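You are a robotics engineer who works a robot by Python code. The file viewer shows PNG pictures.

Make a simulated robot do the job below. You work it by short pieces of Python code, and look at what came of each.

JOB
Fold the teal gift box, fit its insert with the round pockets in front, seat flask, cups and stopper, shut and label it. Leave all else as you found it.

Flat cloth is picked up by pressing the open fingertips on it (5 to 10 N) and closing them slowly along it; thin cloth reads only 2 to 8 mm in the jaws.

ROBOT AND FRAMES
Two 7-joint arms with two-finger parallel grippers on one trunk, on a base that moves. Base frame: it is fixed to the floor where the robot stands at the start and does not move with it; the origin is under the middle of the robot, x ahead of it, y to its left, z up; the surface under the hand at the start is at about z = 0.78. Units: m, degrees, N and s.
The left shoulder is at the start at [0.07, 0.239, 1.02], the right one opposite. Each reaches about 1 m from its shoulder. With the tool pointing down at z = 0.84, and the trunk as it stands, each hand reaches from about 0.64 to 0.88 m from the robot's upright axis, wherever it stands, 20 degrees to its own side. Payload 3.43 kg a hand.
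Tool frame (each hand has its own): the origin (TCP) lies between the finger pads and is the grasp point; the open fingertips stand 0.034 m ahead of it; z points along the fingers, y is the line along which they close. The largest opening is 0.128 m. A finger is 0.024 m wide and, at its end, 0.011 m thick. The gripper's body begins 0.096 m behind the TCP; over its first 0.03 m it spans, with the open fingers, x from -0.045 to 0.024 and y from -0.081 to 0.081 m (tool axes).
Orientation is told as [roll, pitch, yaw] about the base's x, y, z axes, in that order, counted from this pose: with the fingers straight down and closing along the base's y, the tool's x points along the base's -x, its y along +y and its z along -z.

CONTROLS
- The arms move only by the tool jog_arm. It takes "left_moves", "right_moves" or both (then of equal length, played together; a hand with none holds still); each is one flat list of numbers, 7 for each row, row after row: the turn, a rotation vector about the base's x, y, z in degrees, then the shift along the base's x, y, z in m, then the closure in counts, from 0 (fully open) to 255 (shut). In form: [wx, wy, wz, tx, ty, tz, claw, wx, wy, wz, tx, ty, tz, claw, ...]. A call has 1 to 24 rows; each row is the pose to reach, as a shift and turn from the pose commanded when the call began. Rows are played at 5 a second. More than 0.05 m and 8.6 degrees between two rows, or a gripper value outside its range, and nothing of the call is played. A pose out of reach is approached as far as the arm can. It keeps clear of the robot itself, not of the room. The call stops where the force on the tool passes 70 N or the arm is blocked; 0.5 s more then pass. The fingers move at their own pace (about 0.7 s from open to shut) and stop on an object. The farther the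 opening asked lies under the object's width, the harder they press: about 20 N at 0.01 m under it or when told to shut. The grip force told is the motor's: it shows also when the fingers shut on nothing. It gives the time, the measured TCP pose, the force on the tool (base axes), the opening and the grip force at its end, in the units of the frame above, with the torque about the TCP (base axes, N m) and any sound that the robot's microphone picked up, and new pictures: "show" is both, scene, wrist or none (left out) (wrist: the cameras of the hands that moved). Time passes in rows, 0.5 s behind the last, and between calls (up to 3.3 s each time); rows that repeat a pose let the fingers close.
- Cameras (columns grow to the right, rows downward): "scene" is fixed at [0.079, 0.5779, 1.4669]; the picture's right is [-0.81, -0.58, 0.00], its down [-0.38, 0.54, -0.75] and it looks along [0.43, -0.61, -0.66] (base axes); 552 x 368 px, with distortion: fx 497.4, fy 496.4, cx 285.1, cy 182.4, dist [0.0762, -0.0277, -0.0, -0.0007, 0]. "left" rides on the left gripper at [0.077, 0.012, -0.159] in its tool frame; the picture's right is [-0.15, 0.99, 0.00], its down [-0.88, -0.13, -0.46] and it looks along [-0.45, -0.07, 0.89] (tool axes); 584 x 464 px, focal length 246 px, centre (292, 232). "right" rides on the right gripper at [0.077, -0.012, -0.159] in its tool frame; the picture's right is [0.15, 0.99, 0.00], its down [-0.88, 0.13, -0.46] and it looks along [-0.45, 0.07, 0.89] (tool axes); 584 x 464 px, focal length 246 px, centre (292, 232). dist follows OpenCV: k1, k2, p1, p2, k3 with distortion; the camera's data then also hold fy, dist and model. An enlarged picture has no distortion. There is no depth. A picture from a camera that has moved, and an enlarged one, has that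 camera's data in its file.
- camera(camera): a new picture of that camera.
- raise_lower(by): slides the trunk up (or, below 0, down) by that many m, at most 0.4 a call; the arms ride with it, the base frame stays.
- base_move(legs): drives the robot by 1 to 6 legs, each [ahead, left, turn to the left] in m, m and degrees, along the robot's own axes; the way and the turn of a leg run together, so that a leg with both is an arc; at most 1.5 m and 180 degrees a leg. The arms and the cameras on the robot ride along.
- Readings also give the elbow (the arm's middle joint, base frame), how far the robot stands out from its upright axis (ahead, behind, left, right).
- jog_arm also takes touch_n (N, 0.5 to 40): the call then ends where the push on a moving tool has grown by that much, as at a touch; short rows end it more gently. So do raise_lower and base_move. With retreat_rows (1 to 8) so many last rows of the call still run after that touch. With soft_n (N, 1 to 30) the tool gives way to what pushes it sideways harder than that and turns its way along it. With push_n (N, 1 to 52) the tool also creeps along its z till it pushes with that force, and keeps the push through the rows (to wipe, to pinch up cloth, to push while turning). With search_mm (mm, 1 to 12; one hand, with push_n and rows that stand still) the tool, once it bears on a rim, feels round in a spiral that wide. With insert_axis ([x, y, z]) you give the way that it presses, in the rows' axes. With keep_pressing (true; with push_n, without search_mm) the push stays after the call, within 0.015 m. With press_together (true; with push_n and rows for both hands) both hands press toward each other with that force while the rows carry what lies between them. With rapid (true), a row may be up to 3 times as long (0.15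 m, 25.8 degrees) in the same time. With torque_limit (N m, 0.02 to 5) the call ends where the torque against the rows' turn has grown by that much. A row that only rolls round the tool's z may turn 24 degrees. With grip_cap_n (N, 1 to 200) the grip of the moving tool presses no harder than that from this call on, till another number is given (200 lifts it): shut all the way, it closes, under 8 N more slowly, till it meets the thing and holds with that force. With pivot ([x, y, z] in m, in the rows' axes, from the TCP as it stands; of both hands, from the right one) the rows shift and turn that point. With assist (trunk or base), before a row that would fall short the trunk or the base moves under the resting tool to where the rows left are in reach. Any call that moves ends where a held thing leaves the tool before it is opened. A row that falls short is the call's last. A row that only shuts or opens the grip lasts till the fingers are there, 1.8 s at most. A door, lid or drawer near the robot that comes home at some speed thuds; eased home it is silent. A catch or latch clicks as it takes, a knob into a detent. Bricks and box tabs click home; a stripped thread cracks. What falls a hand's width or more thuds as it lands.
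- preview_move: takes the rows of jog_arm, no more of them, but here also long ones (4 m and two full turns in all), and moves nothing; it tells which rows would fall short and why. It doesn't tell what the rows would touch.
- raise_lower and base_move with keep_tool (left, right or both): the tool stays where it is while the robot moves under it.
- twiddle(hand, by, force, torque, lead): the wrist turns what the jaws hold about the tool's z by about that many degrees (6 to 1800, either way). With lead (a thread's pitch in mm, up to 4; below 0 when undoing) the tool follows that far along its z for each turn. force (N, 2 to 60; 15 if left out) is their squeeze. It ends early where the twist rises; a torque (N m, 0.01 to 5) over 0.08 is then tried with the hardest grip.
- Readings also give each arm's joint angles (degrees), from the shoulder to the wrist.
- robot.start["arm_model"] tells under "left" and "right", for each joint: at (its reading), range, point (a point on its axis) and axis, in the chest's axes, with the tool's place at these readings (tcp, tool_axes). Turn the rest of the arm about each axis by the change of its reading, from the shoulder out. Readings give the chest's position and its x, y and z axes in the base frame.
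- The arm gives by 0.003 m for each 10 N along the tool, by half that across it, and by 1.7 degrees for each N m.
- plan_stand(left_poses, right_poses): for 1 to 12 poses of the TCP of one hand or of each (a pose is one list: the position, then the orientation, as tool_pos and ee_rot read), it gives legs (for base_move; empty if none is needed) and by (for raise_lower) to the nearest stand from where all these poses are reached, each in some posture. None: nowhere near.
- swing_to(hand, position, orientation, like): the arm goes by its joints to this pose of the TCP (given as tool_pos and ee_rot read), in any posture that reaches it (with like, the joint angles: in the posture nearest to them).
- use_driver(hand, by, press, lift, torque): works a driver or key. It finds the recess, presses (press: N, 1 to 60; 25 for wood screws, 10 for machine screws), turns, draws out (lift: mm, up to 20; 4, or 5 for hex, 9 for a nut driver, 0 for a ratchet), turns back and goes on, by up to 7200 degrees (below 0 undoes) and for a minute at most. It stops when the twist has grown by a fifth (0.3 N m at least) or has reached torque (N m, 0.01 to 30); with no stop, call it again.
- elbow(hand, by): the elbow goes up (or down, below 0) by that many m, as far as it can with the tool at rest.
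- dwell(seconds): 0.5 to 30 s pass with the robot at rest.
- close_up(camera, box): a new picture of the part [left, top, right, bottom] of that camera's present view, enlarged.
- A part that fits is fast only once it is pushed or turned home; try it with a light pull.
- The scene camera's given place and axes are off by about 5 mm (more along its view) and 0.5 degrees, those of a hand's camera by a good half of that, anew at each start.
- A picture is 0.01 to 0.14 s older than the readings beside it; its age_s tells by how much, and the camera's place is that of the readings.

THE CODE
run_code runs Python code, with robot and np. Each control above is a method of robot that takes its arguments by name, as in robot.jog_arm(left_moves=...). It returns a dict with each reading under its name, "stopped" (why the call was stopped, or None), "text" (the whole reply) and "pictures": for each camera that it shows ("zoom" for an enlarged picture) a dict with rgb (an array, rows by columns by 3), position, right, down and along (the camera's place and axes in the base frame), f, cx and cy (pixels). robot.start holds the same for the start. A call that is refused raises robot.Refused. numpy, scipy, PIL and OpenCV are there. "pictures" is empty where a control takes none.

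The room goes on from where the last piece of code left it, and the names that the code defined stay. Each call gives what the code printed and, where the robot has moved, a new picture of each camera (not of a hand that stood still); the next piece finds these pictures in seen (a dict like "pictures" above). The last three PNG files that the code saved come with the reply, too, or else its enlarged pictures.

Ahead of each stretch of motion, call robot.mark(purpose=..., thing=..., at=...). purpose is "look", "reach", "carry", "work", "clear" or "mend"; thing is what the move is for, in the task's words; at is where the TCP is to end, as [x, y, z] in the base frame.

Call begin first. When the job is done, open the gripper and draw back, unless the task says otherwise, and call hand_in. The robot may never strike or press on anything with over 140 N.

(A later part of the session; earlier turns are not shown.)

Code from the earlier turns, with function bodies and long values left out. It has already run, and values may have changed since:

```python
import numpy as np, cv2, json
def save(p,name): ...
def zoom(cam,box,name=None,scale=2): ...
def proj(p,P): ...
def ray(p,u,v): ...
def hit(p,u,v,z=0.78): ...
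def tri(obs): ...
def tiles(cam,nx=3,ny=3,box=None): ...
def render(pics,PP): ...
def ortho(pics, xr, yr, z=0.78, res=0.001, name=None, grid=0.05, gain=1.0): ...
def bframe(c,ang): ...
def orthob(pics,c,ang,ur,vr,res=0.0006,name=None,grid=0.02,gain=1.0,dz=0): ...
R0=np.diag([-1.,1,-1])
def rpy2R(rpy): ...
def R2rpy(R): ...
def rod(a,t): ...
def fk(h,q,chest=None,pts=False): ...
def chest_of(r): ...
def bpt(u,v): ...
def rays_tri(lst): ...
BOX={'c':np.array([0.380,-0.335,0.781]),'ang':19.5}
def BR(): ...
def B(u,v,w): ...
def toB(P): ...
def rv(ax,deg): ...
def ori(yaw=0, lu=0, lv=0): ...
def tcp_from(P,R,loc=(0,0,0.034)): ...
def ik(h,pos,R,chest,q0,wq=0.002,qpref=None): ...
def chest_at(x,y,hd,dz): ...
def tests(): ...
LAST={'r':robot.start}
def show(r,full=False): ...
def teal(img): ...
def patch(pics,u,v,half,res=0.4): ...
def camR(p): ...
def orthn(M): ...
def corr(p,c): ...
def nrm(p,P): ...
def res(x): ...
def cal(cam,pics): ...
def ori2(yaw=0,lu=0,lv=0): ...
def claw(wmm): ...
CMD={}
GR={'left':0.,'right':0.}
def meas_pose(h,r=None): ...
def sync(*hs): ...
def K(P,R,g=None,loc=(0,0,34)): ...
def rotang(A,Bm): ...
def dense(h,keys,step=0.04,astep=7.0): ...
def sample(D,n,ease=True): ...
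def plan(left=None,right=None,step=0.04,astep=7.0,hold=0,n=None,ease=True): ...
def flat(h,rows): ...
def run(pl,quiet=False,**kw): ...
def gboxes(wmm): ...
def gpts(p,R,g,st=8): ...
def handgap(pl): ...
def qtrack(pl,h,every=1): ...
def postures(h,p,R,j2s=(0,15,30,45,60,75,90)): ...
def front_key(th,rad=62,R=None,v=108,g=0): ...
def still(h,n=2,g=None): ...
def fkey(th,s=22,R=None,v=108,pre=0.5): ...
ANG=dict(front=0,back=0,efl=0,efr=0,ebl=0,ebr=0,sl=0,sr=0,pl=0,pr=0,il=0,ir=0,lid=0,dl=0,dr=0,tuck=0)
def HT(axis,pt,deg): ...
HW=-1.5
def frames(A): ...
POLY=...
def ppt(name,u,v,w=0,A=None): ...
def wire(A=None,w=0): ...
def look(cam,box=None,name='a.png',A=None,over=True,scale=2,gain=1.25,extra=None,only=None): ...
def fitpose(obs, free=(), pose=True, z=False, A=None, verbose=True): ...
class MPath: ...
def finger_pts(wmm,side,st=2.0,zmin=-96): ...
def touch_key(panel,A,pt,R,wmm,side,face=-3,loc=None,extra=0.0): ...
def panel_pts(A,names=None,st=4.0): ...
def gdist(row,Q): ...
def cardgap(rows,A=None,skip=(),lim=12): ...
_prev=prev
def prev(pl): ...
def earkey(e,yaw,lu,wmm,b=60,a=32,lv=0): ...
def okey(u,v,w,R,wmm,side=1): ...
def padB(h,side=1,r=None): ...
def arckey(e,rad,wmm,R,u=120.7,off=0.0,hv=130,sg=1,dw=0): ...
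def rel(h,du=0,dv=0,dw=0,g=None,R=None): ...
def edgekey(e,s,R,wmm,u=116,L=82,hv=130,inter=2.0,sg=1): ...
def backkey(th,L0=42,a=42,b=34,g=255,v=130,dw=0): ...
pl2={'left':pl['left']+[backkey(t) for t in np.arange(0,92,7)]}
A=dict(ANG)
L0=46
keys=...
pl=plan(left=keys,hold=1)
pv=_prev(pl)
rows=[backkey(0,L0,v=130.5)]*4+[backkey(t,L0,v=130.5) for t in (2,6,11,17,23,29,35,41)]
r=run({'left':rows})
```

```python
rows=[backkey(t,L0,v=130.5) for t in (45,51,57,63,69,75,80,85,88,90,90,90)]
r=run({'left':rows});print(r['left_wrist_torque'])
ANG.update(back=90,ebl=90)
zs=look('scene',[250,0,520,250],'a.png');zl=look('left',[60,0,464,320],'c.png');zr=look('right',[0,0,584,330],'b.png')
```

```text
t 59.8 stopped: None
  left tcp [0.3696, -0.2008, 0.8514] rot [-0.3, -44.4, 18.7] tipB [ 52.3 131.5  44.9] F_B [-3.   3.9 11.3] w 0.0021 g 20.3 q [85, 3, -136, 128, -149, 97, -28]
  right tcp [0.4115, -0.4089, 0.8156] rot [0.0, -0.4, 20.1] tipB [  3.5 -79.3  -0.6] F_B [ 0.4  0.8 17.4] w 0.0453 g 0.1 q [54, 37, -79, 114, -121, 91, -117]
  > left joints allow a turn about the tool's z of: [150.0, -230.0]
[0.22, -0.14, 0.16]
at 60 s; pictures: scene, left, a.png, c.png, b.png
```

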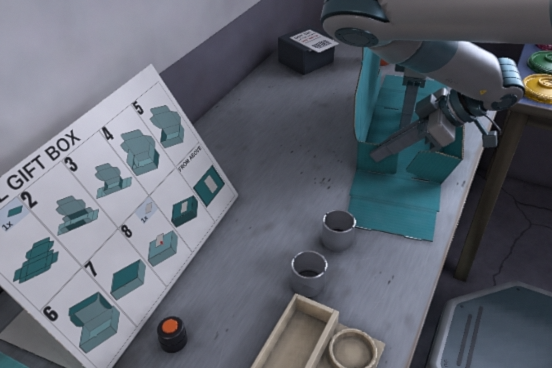

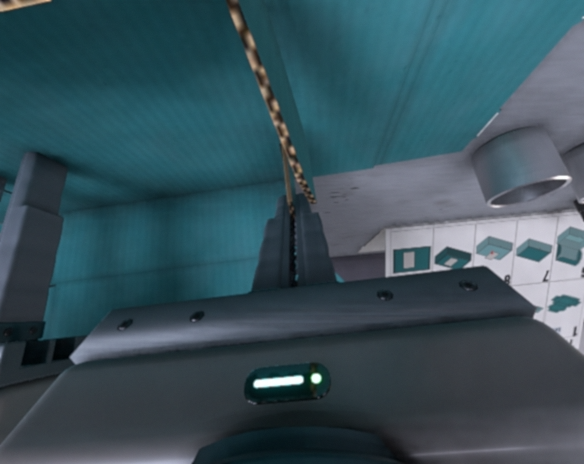

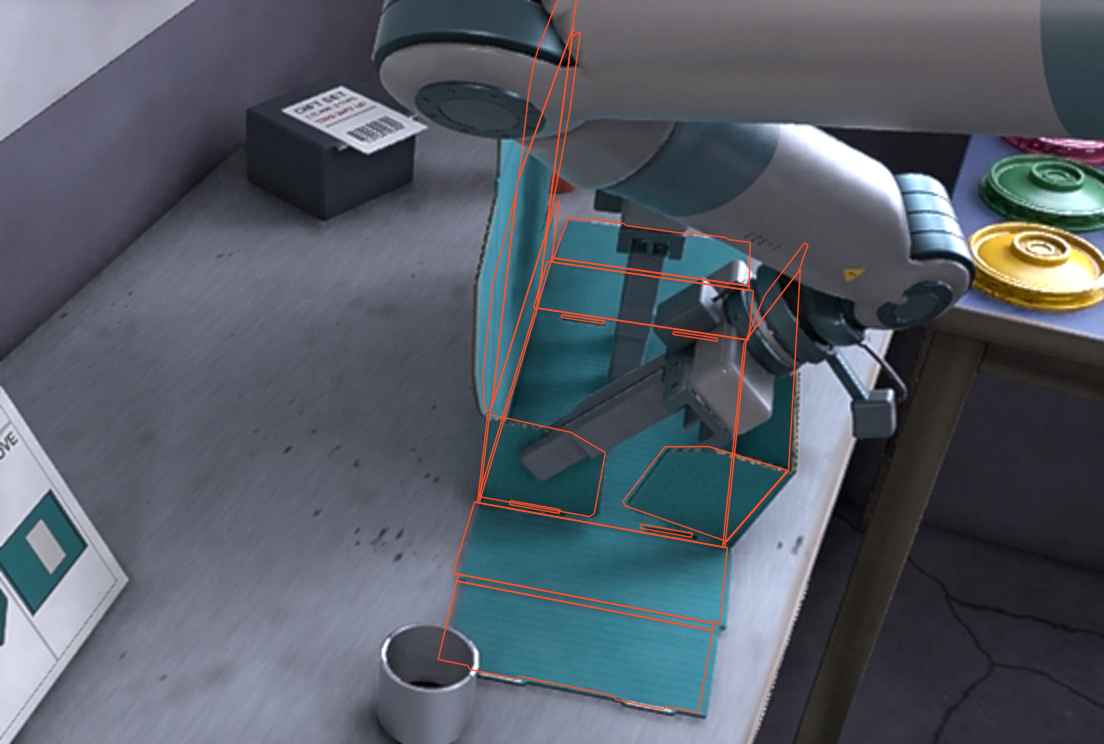

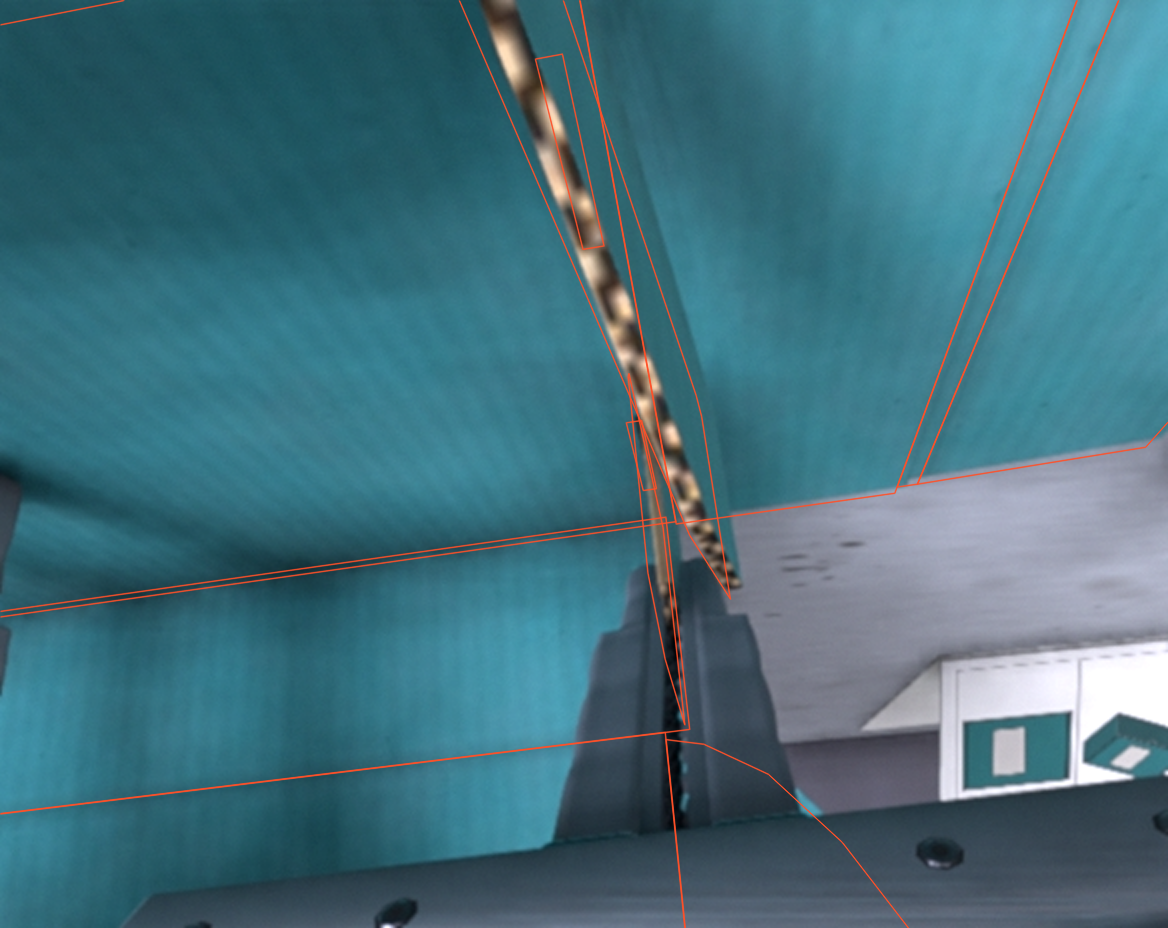

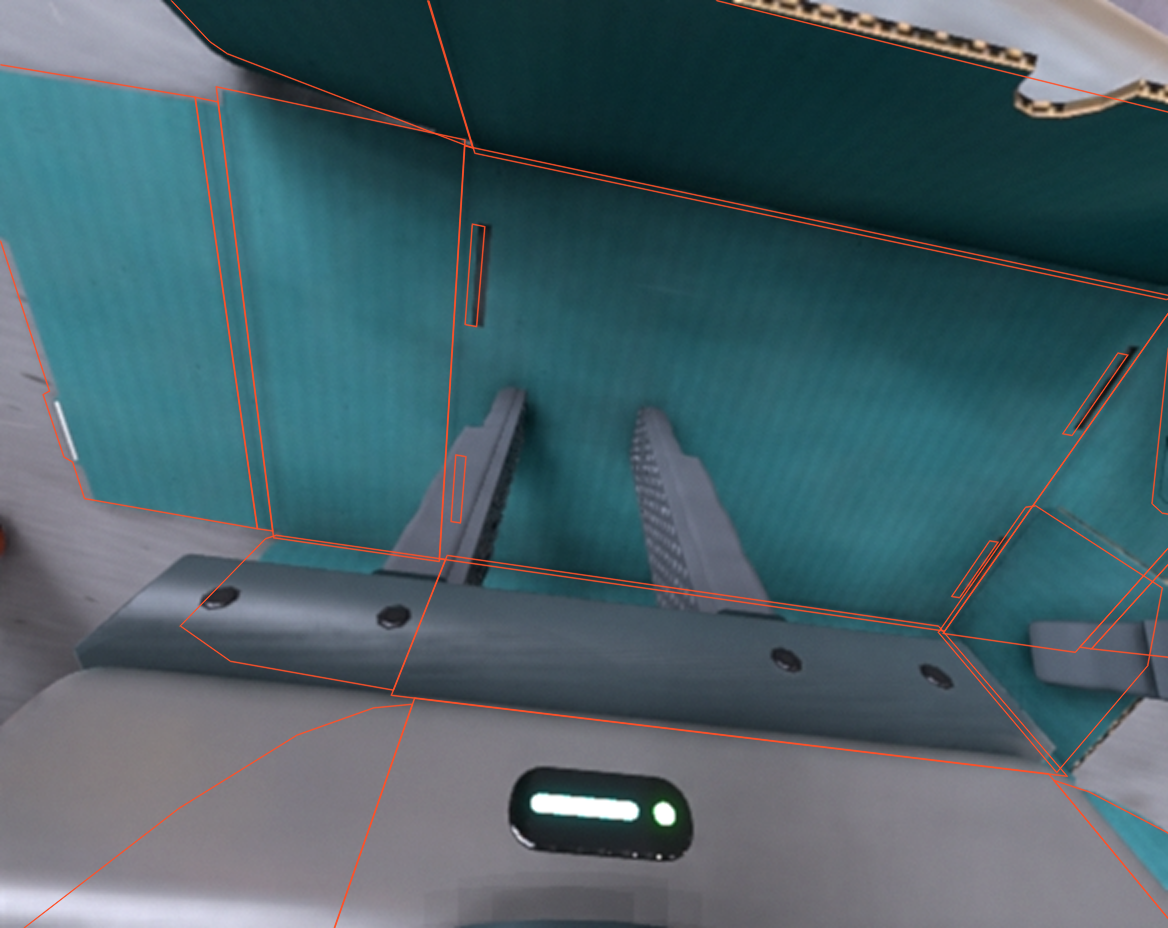

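```python
fitpose([(zr,483,226,'floor',-63.5,-126.8),(zr,477,326,'floor',-28.3,-126.8),(zr,1135,347,'floor',-63.5,126.8),(zr,1080,427,'floor',-28.3,126.8),(zr,222,88,'sr',-88,-211.5),(zr,97,505,'ir',81,-294)],z=False)
fitpose([(zr,1029,74,'front',-164.6,-10.5),(zr,231,60,'efr',-89.5,-209)],free=['front','efr'],pose=False)
fitpose([(zs,476,282,'dl',238,190.5),(zs,499,176,'dl',303,190.5)],free=['lid'],pose=False)
sync('right');GR['right']=claw(45)
def pegkey(panel,e,a,b,R,wmm=0,side=0,su=-1,sg=-1):
    A=dict(ANG);A[panel]=e
    return touch_key(panel,A,(su*(86.3+a),sg*(130+b)),R,wmm,side)
kf=[K(B(-8,-92,50),ori(0,0,0),160),K(B(-50,-140,100),ori(0,0,0),255),K(B(-125,-185,96),ori(0,0,0),255),K(B(-146,-194,60),ori(0,0,0),255)+(0.03,),pegkey('efr',-14,30,62,ori(0,0,0))+(0.025,)]
kf+=[pegkey('efr',e,a,b,ori(0,0,lv))+(0.02,) for e,a,b,lv in [(10,28,62,0),(35,26,62,0),(60,24,62,0),(85,22,62,0),(110,22,64,-2),(135,22,64,-4),(156,22,64,-5)]]
pl=plan(right=kf,hold=1);prev(pl);print(handgap(pl));cardgap(pl['right'][:11],lim=8);cardgap(pl['right'],skip=('efr',),lim=8)
```

```text
box [ 0.3805 -0.3324  0.7822] 19.05 {} res mm [ 0.6 -0.2  0.3 -0.  -0.1 -0.8 -0.4  0.   0.2  1.1 -0.6 -0.5]
box [ 0.3805 -0.3324  0.7822] 19.05 {'front': np.float64(70.4), 'efr': np.float64(-8.4)} res mm [1.2 0.3 0.4 0.1]
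box [ 0.3805 -0.3324  0.7822] 19.05 {'lid': np.float64(-4.1)} res mm [ 3.4 58.7 -9.2 64.4]
22 rows; every row is in reach
[52, 63, 89, 116, 136, 158, 164, 164, 154, 154, 163, 165, 161, 152, 138, 122, 105, 88, 72, 61, 55, 55]
  row 8 {'efr': 7}
  row 9 {'efr': -2}
  row 10 {'efr': -8}
at 60 s; pictures: scene, z.png
```

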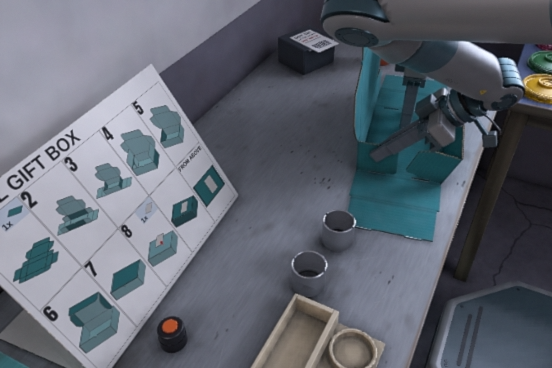

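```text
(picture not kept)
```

```python
n=len(pl['right']);pl['left']=[rel('left',-0.8,1.0,-2.0)]*n
robot.mark(purpose='work',thing='teal gift box: fold the front right ear in',at=list(pl['right'][-1][0]))
r=run(pl);ANG['efr']=152
zr=look('right',[60,0,524,330],'b.png');zs=look('scene',[300,20,520,250],'a.png')
```

```text
t 64.5 stopped: None
  left tcp [0.3708, -0.1992, 0.8485] rot [0.0, -44.5, 18.5] tipB [ 58.1 128.8  42. ] F_B [0.4 3.6 6.3] w 0.0021 g 20.0 q [85, 4, -136, 127, -150, 97, -28]
  right tcp [0.3585, -0.4303, 0.8478] rot [4.8, 0.2, 18.2] tipB [-52.9 -82.5  31.7] F_B [-0.2 -8.1 12.4] w 0.0001 g 13.8 q [52, 43, -76, 126, -118, 91, -111]
  > left joints allow a turn about the tool's z of: [150.0, -230.0]
  > right joints allow a turn about the tool's z of: [300.0, -70.0]
at 64 s; pictures: scene, right, left, b.png, a.png
```

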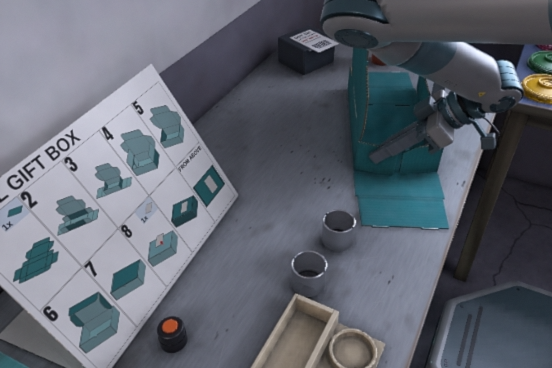

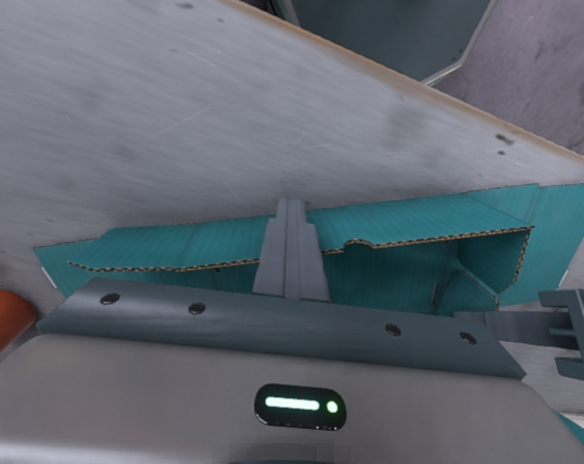

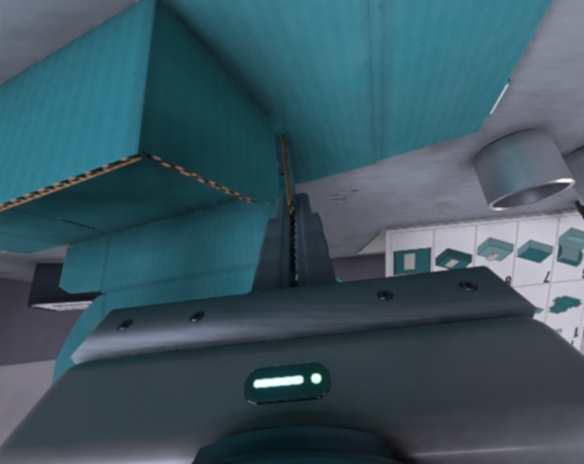

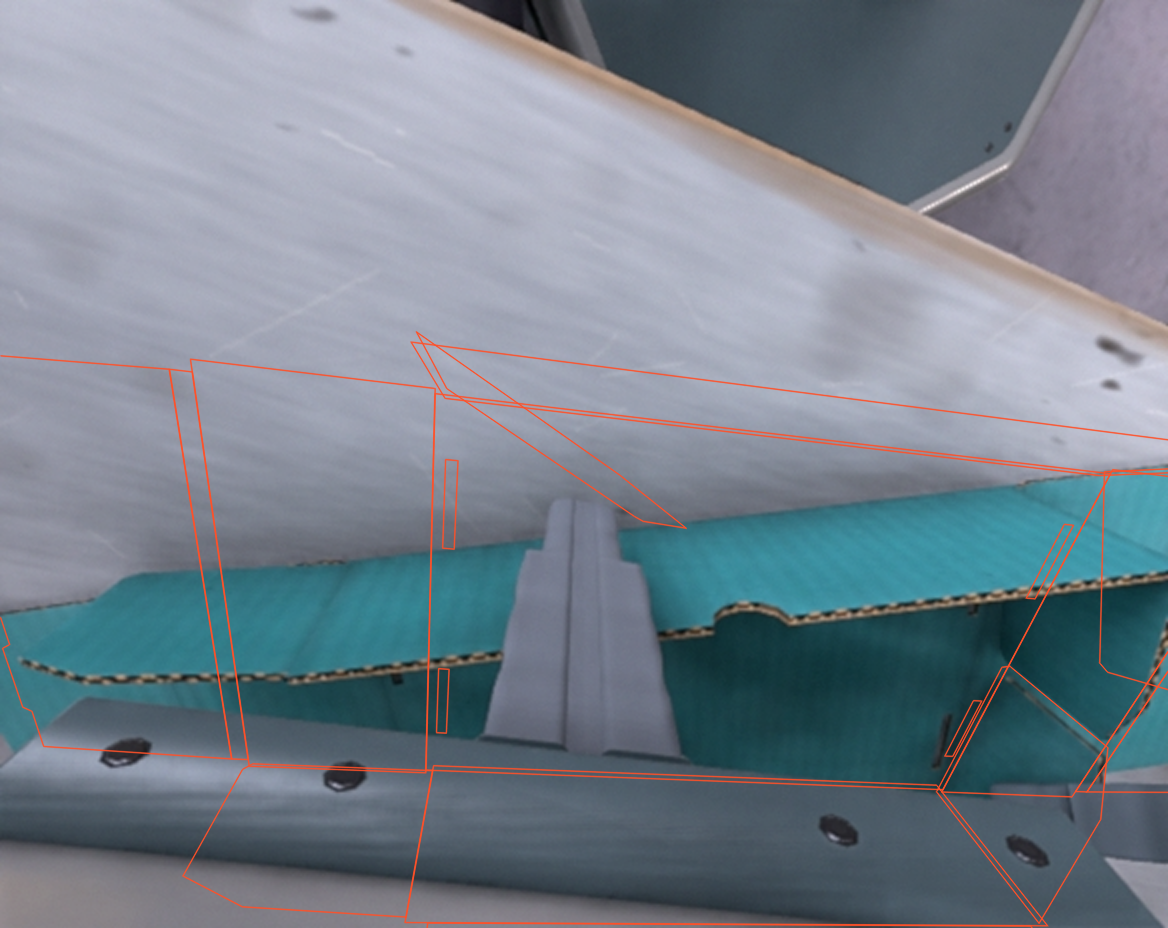

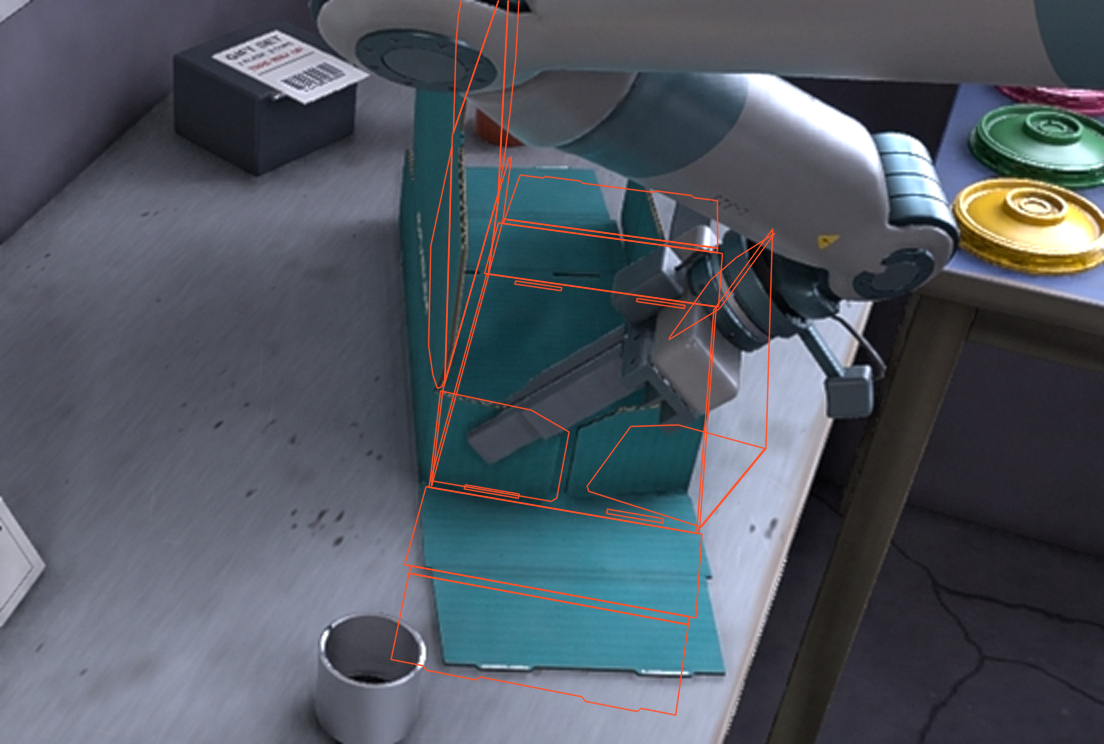

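```python
BOX0={'c':BOX['c'].copy(),'ang':BOX['ang']}
ANG.update(front=88,efr=-8,efl=85,ebl=76)
piv=B(86.3,130,0);BOX['ang']+=14;BOX['c']=BOX['c']+piv-B(86.3,130,0)
fitpose([(zs,443,664,'il',81,294),(zs,724,673,'il',-81,294),(zs,711,577,'sl',-88,211.5),(zs,554,274,'floor',-28.3,-126.8),(zs,599,274,'floor',-63.5,-126.8),(zs,594,170,'ir',-81,-294),(zr,942,766,'floor',63.5,126.8),(zr,948,715,'floor',28.3,126.8)])
fitpose([(zr,714,636,'front',-164.6,-10.5),(zr,790,626,'front',-164.6,10.5),(zr,22,664,'efr',-147,-212)],free=['front','efr'],pose=False)
zs=look('scene',[300,0,520,250],'a.png');zr=look('right',[0,150,292,382],'b.png');zl=look('left',[0,0,464,368],'c.png')
print(r['right_wrist_torque'])
```

```text
box [ 0.42   -0.3344  0.7822] 31.67 {} res mm [-0.2  0.2  0.7  0.9  0.2  0.1 -0.8  1.  -0.   1.9  0.  -0.2 -3.   0.5
  0.5 -0.9]
box [ 0.42   -0.3344  0.7822] 31.67 {'front': np.float64(90.2), 'efr': np.float64(-5.5)} res mm [ 1.2 -0.2  0.2  0.2  0.9 -0.5]
[0.19, -0.08, -0.1]
at 64 s; pictures: a.png, b.png, c.png
```

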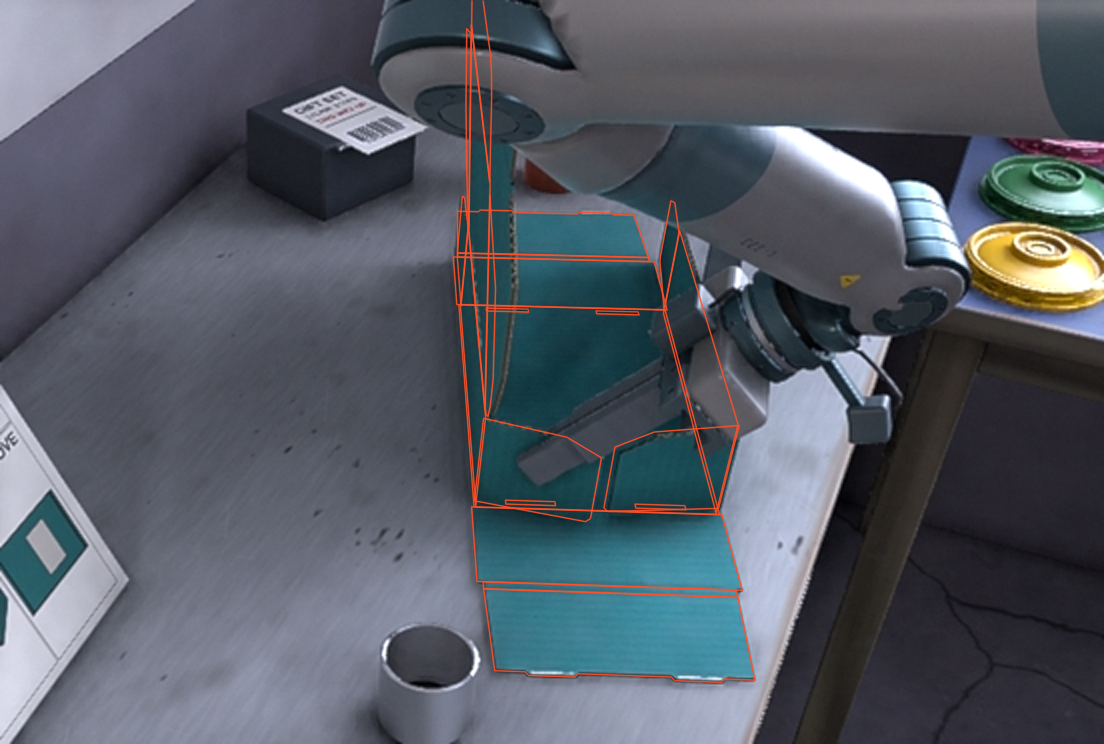

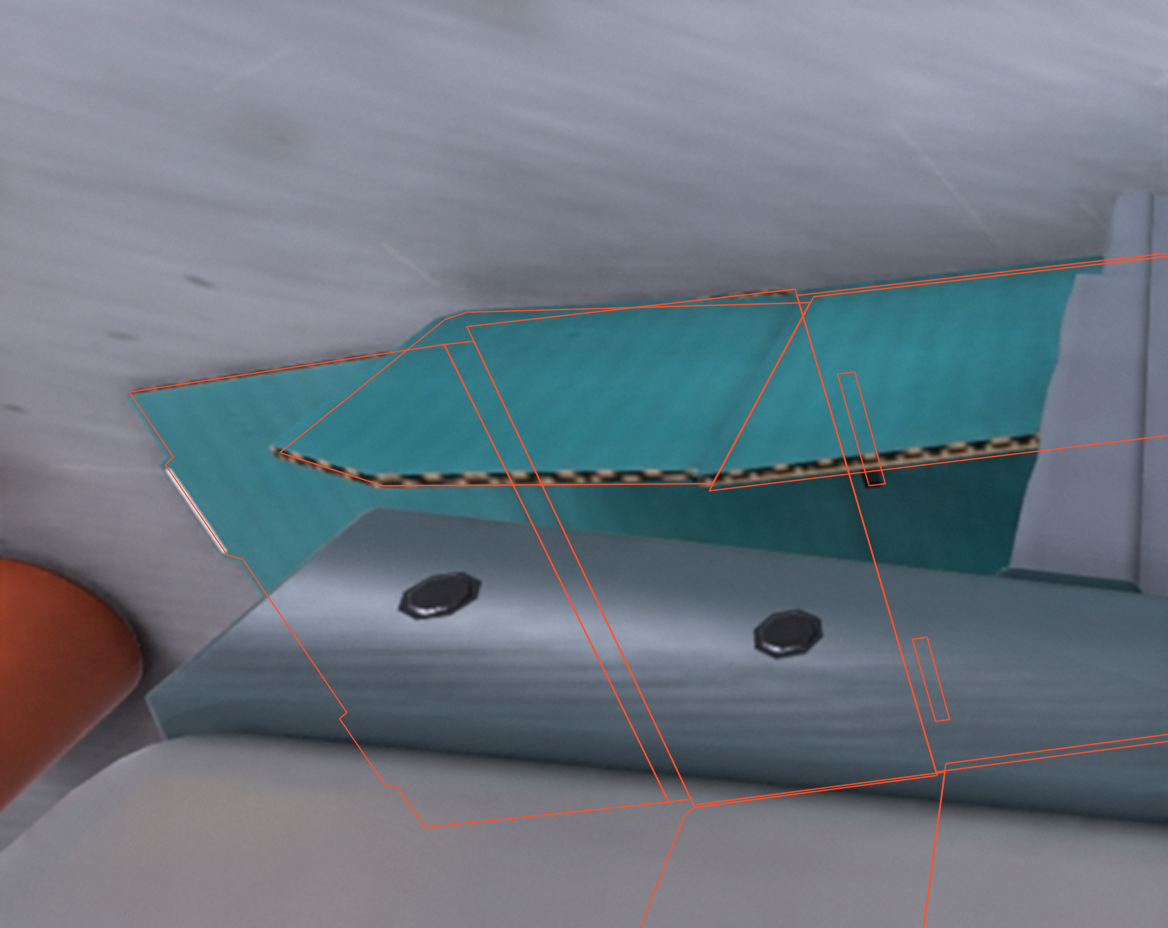

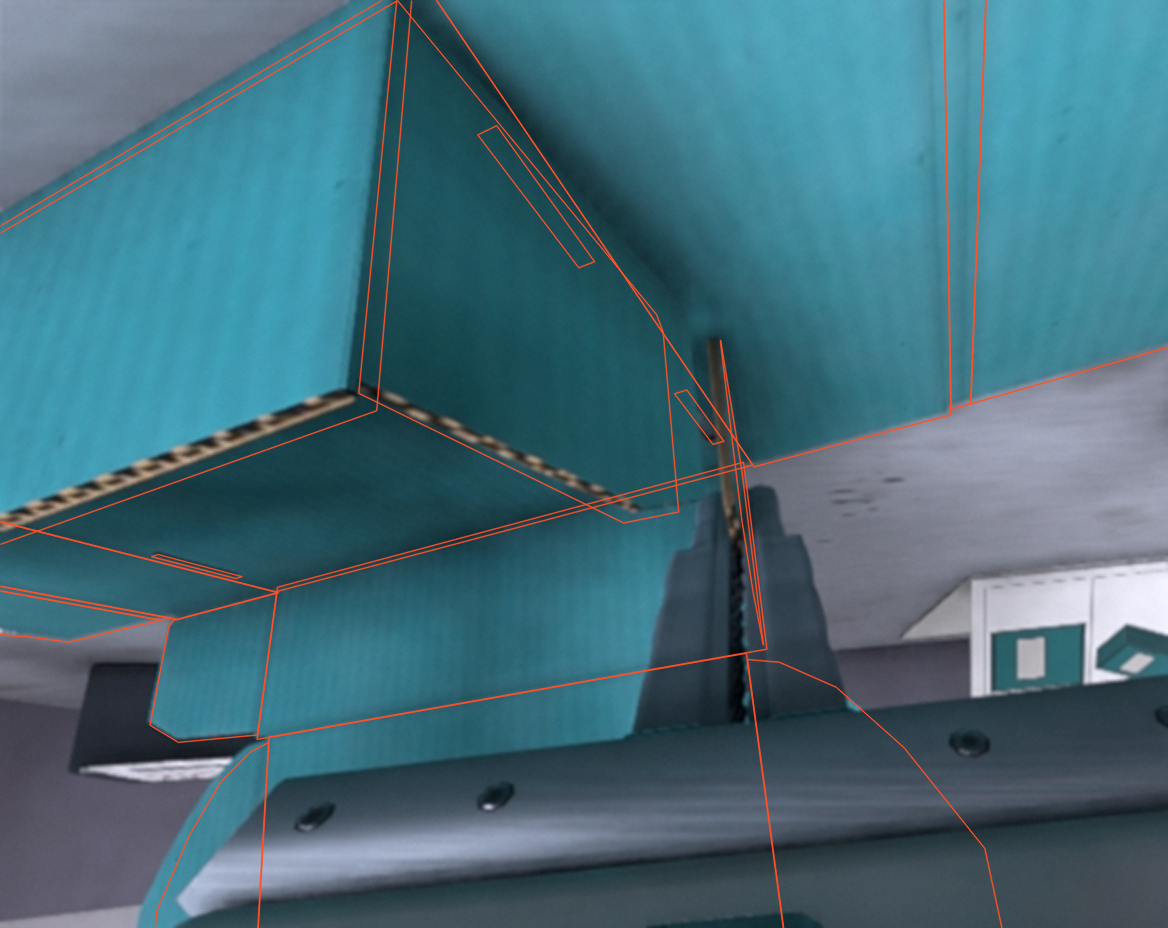

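```python
def cop(h):
    r=LAST['r'];F=np.array(r[h+'_wrist_force'])@BR();M=np.array(r[h+'_wrist_torque'])@BR();p=toB(meas_pose(h)[0])/1000
    # point on the floor plane through which the force acts
    ru=((-p[2])*F[0]-M[1])/F[2];rv_=(M[0]+(-p[2])*F[1])/F[2]
    return np.round([(p[0]+ru)*1000,(p[1]+rv_)*1000]),F.round(1),M.round(2)
print(cop('left'))
def setyaw(a):
    piv=B(86.3,130,0);BOX['ang']=a;BOX['c']=BOX['c']+piv-B(86.3,130,0)
a0=BOX['ang'];ANG['front']=70
Rr=rod([0,0,1],np.radians(22))@R0
print(toB(CMD['right'][0]))
t0=toB(CMD['right'][0]+CMD['right'][1][:,2]*0.034)
keys=[K(B(t0[0]-8,t0[1],t0[2]+22),CMD['right'][1],255)+(0.02,),K(B(t0[0]-14,t0[1]-5,88),Rr,255),K(B(-85,-92,98),Rr,255),K(B(-58,-96,70),Rr,255),K(B(-60,-96,8),Rr,255)+(0.03,)]
for a in (a0-1,28,25,22,18.6):
    setyaw(a);Ra=rod([0,0,1],np.radians(min(22,a)))@R0
    keys.append(touch_key('front',ANG,(-86.3-9,-96),Ra,0,0,face=0)+(0.014,))
pl=plan(right=keys,hold=1);pv=_prev(pl);print(handgap(pl));print([toB(k[0]).round() for k in keys])
robot.mark(purpose='mend',thing='teal gift box: turn it back square',at=list(pl['right'][-1][0]))
r=run(pl);print(cop('left'))
zr=look('right',[60,0,524,330],'b.png');zs=look('scene',[300,0,520,250],'a.png')
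```

```text
(array([ 63., 131.]), array([1.2, 3.4, 6.3]), array([ 0.16, -0.29,  0.23]))
[-104.2995369   -44.55359178   66.73597483]
15 rows; every row is in reach
[57, 57, 71, 97, 90, 88, 88, 88, 87, 81, 74, 68, 63, 60, 60]
[array([-68., -85.,  89.]), array([-72., -88., 122.]), array([ -30., -125.,  132.]), array([  -3., -123.,  104.]), array([  -5., -123.,   42.]), array([ -25., -125.,   46.]), array([ -37., -120.,   46.]), array([ -51., -113.,   46.]), array([ -64., -105.,   45.]), array([-77., -96.,  45.])]
t 67.7 stopped: None
  left tcp [0.3694, -0.2009, 0.8464] rot [-0.5, -44.2, 18.1] tipB [ 50.  126.   39.8] F_B [-2.2 -2.5  5.4] w 0.0021 g 19.7 q [85, 4, -136, 127, -150, 97, -29]
  right tcp [0.3429, -0.4469, 0.821] rot [-0.2, 0.4, 18.4] tipB [-77.6 -98.3   4.8] F_B [ 0.5  0.3 -0.8] w 0.0001 g 14.7 q [50, 43, -79, 127, -123, 94, -109]
  > right joints allow a turn about the tool's z of: [300.0, -70.0]
(array([ 61., 165.]), array([-2.2, -2.5,  5.4]), array([ 0.05, -0.05, -0.1 ]))
at 68 s; pictures: scene, right, b.png, a.png
```

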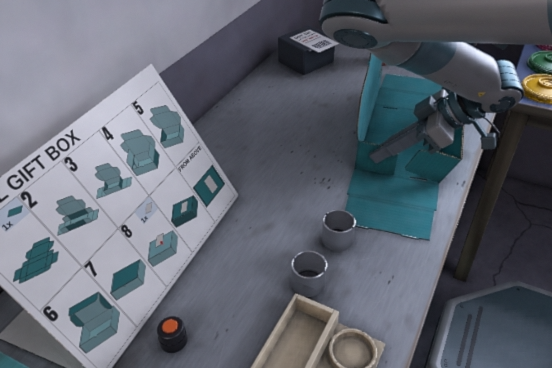

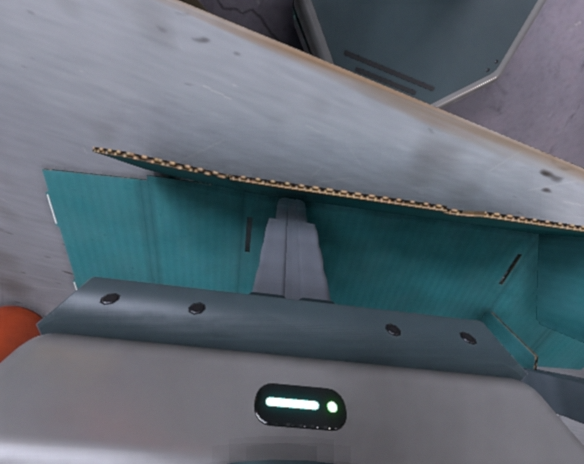

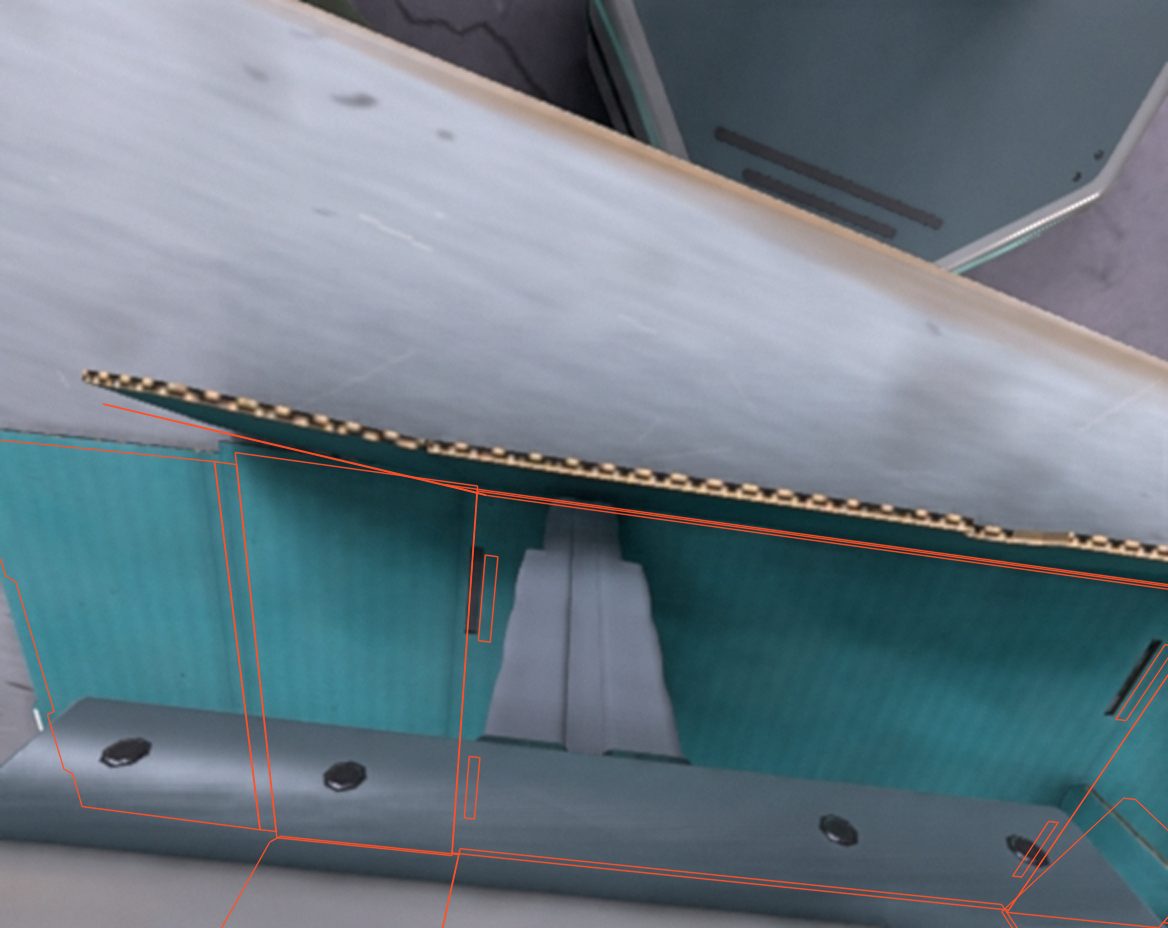

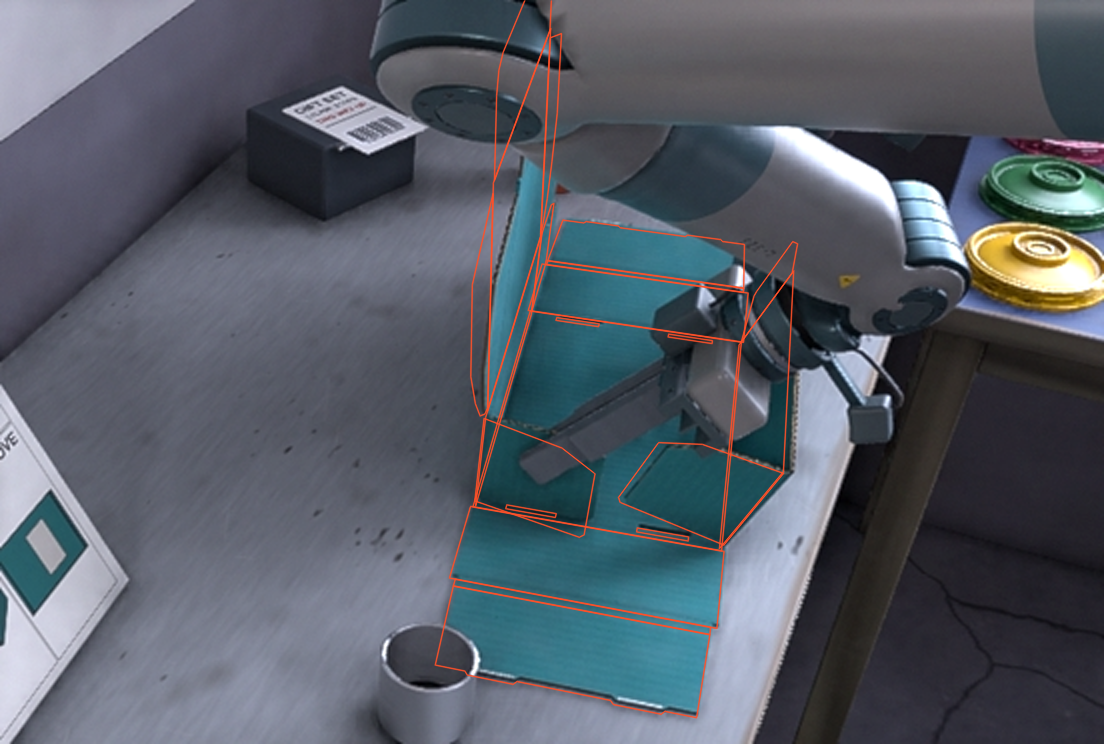

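```python
fitpose([(zr,477,547,'floor',-63.5,-126.8),(zr,471,633,'floor',-28.3,-126.8),(zr,1158,641,'floor',-63.5,126.8),(zr,1110,714,'floor',-28.3,126.8),(zr,222,441,'sr',-88,-211.5)])
fitpose([(zr,968,533,'front',-164.6,-10.5),(zr,425,452,'front',-164.6,-130),(zr,85,383,'efr',-147,-212)],free=['front','efr'],pose=False)
ANG.update(ebl=90,efl=78,lid=0)
def about(h,Rm,P,d=(0,0,0),g=None):
    p,R=CMD[h];Rw=BR()@Rm@BR().T;P=B(*P)
    return (P+Rw@(p-P)+BR()@np.array(d)/1000.,Rw@R,GR[h] if g is None else g)
kl=about('left',rv('v',-3),(86.3,130,-1.5),(0.8,-0.8,-1.2))
kf=[K(B(-70,-104,50),ori(0,0,0),255)+(0.03,),K(B(-80,-130,95),ori(0,0,0),255),K(B(-135,-185,96),ori(0,0,0),255),K(B(-150,-196,62),ori(0,0,0),255)+(0.03,),pegkey('efr',-16,34,64,ori(0,0,0))+(0.025,)]
pl=plan(right=kf,left=[kl],hold=3);pv=_prev(pl);cardgap(pl['right'],lim=6)
robot.mark(purpose='reach',thing='teal gift box: front right ear',at=list(pl['right'][-1][0]))
r=run(pl);print(cop('left'))
zr=look('right',[120,150,464,330],'b.png');zl=look('left',[200,80,380,225],'c.png')
```

```text
box [ 0.3847 -0.3348  0.7822] 18.28 {} res mm [ 0.2 -0.  -0.   0.2  0.7 -0.1  0.2  0.7 -1.1 -0.1]
box [ 0.3847 -0.3348  0.7822] 18.28 {'front': np.float64(67.6), 'efr': np.float64(-4.4)} res mm [ 1.9  0.2  0.1  0.2 -1.3 -0.2]
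13 rows; every row is in reach
t 70.3 stopped: None
  left tcp [0.3684, -0.2015, 0.8458] rot [-0.3, -47.0, 18.1] tipB [ 51.2 131.5  40.4] F_B [ 3.3 -1.  16.7] w 0.0021 g 19.7 q [84, 2, -137, 127, -152, 100, -27]
  right tcp [0.3075, -0.555, 0.8213] rot [-0.1, 0.5, 17.7] tipB [-142.6 -184.9    5.1] F_B [0.4 0.1 0.3] w 0.0001 g 14.3 q [44, 60, -78, 135, -125, 86, -116]
  > left joints allow a turn about the tool's z of: [150.0, -220.0]
  > right joints allow a turn about the tool's z of: [310.0, -60.0]
(array([  4., 139.]), array([ 3.3, -1. , 16.7]), array([ 0.05,  0.16, -0.09]))
at 70 s; pictures: scene, right, b.png, c.png
```

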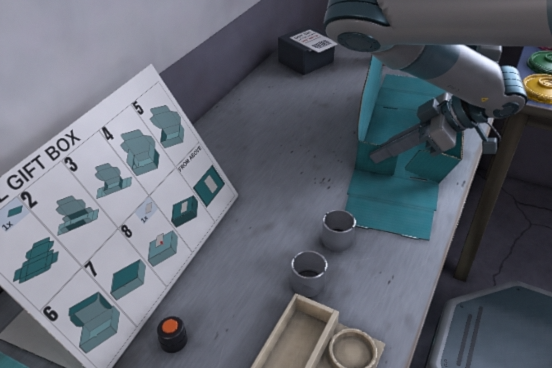

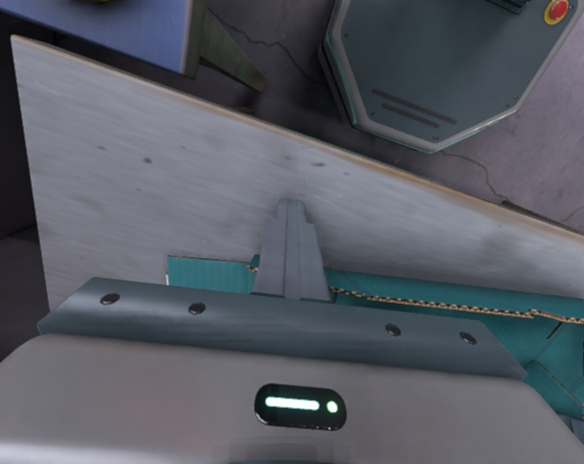

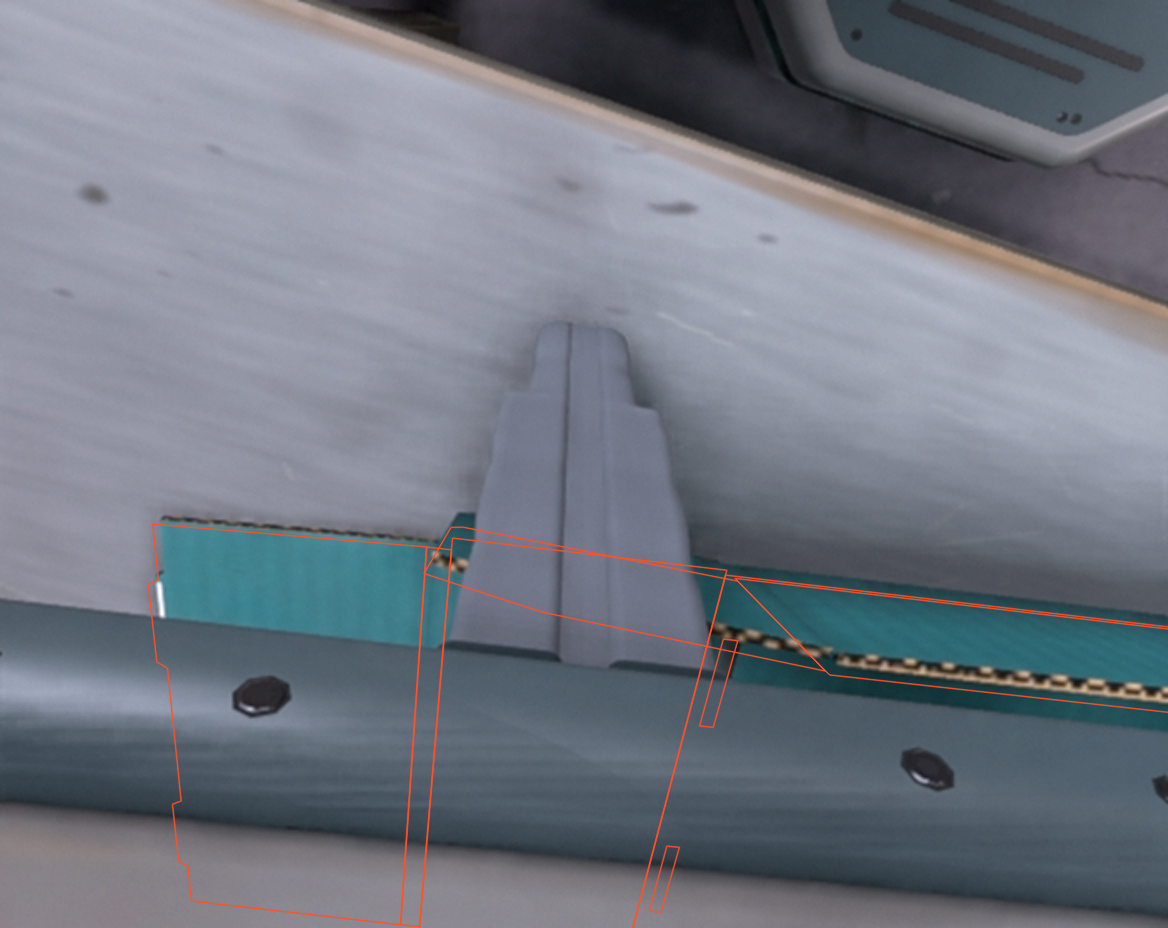

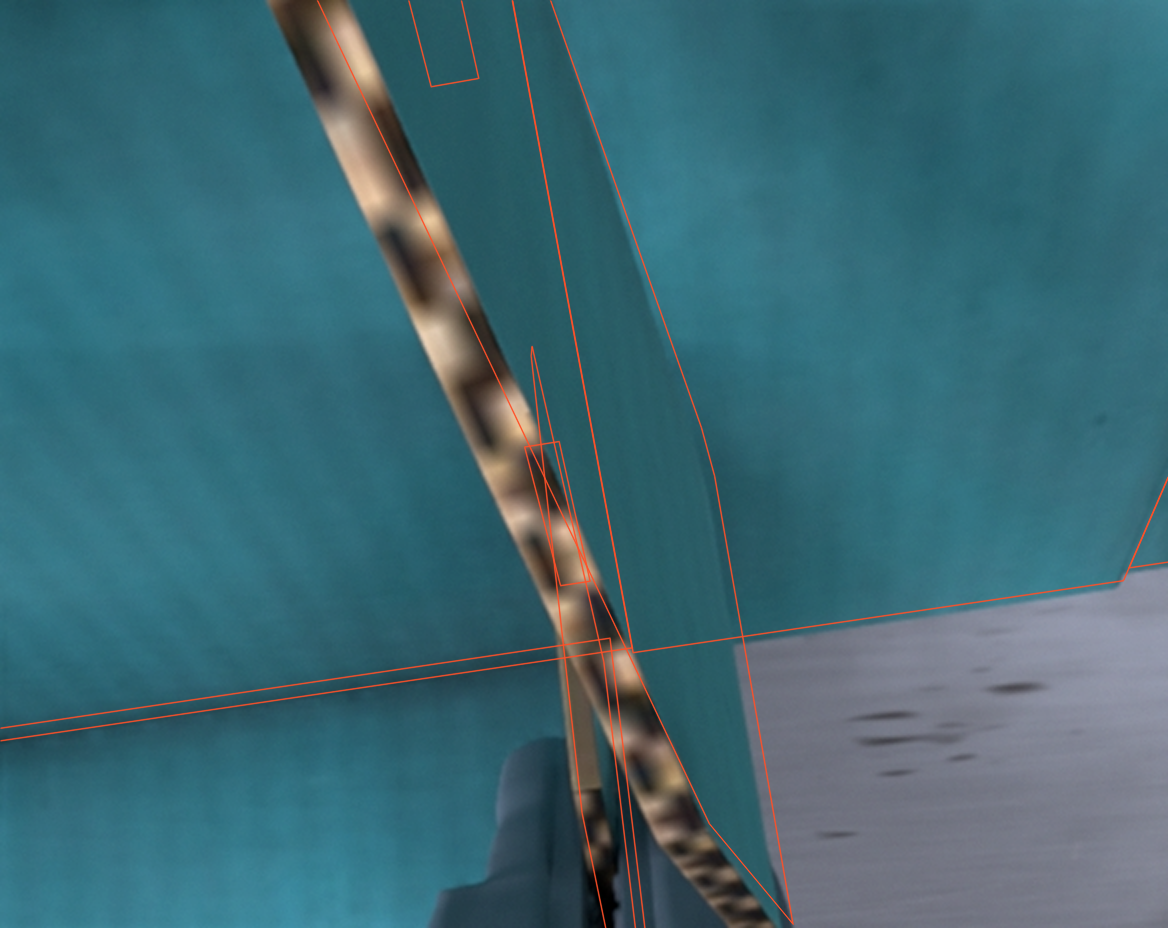

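```python
def pegh(panel,e,a,b,R,wmm=0,side=0,su=-1,sg=-1,A=None):
    # like pegkey, but the finger backs off level, so that its tip keeps its height
    A=dict(A or ANG);A[panel]=e;T=frames(A)[panel]
    F=finger_pts(wmm,side) if side else np.vstack([finger_pts(wmm,1),finger_pts(wmm,-1)])
    loc=np.array((0,side*(wmm/2+5),34),float);RB=BR().T@R
    P=(T@np.array([su*(86.3+a),sg*(130+b),-3,1.]))[:3];n=-T[:3,2].copy();n[2]=0;n/=np.linalg.norm(n)
    for d in np.arange(80,-20,-0.5):
        Q=(P+n*d+(F-loc)@RB.T-T[:3,3])@T[:3,:3];ins=MPath(POLY[panel]).contains_points(Q[:,:2])
        if ins.any() and (Q[ins,2]>-3).any(): break
    return K(B(*(P+n*d)),R,claw(wmm),loc=loc)
kf=[pegh('efr',e,a,b,ori(0,lu,0))+(0.012,) for e,a,b,lu in [(-3,22,66,0),(15,22,66,0),(32,22,66,0),(50,22,66,0)]]
print([toB(k[0]+k[1][:,2]*0.034).round() for k in kf])
pl=plan(right=kf,hold=2,ease=False)
robot.mark(purpose='work',thing='teal gift box: fold the front right ear in',at=list(pl['right'][-1][0]))
r=run(pl);print(cop('left'));ANG['efr']=50
zr=look('right',[120,100,464,330],'b.png');zs=look('scene',[300,0,520,250],'a.png')
```

```text
[array([-129., -194.,   17.]), array([-112., -203.,   25.]), array([ -91., -205.,   32.]), array([ -67., -197.,   38.])]
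t 72.4 stopped: None
  left tcp [0.3683, -0.2013, 0.8458] rot [-0.6, -47.1, 18.3] tipB [ 51.2 131.6  40.4] F_B [ 3.   0.3 16.1] w 0.0021 g 20.3 q [84, 2, -137, 127, -152, 100, -27]
  right tcp [0.3834, -0.5455, 0.8473] rot [-0.1, 0.5, 17.8] tipB [ -67.6 -199.7   31.1] F_B [-1.5 -0.6 -0.8] w 0.0001 g 14.3 q [51, 56, -74, 126, -117, 88, -122]
  > right joints allow a turn about the tool's z of: [310.0, -50.0]
(array([  1., 131.]), array([ 3. ,  0.3, 16.1]), array([-0.  ,  0.21, -0.07]))
at 72 s; pictures: scene, right, b.png, a.png
```

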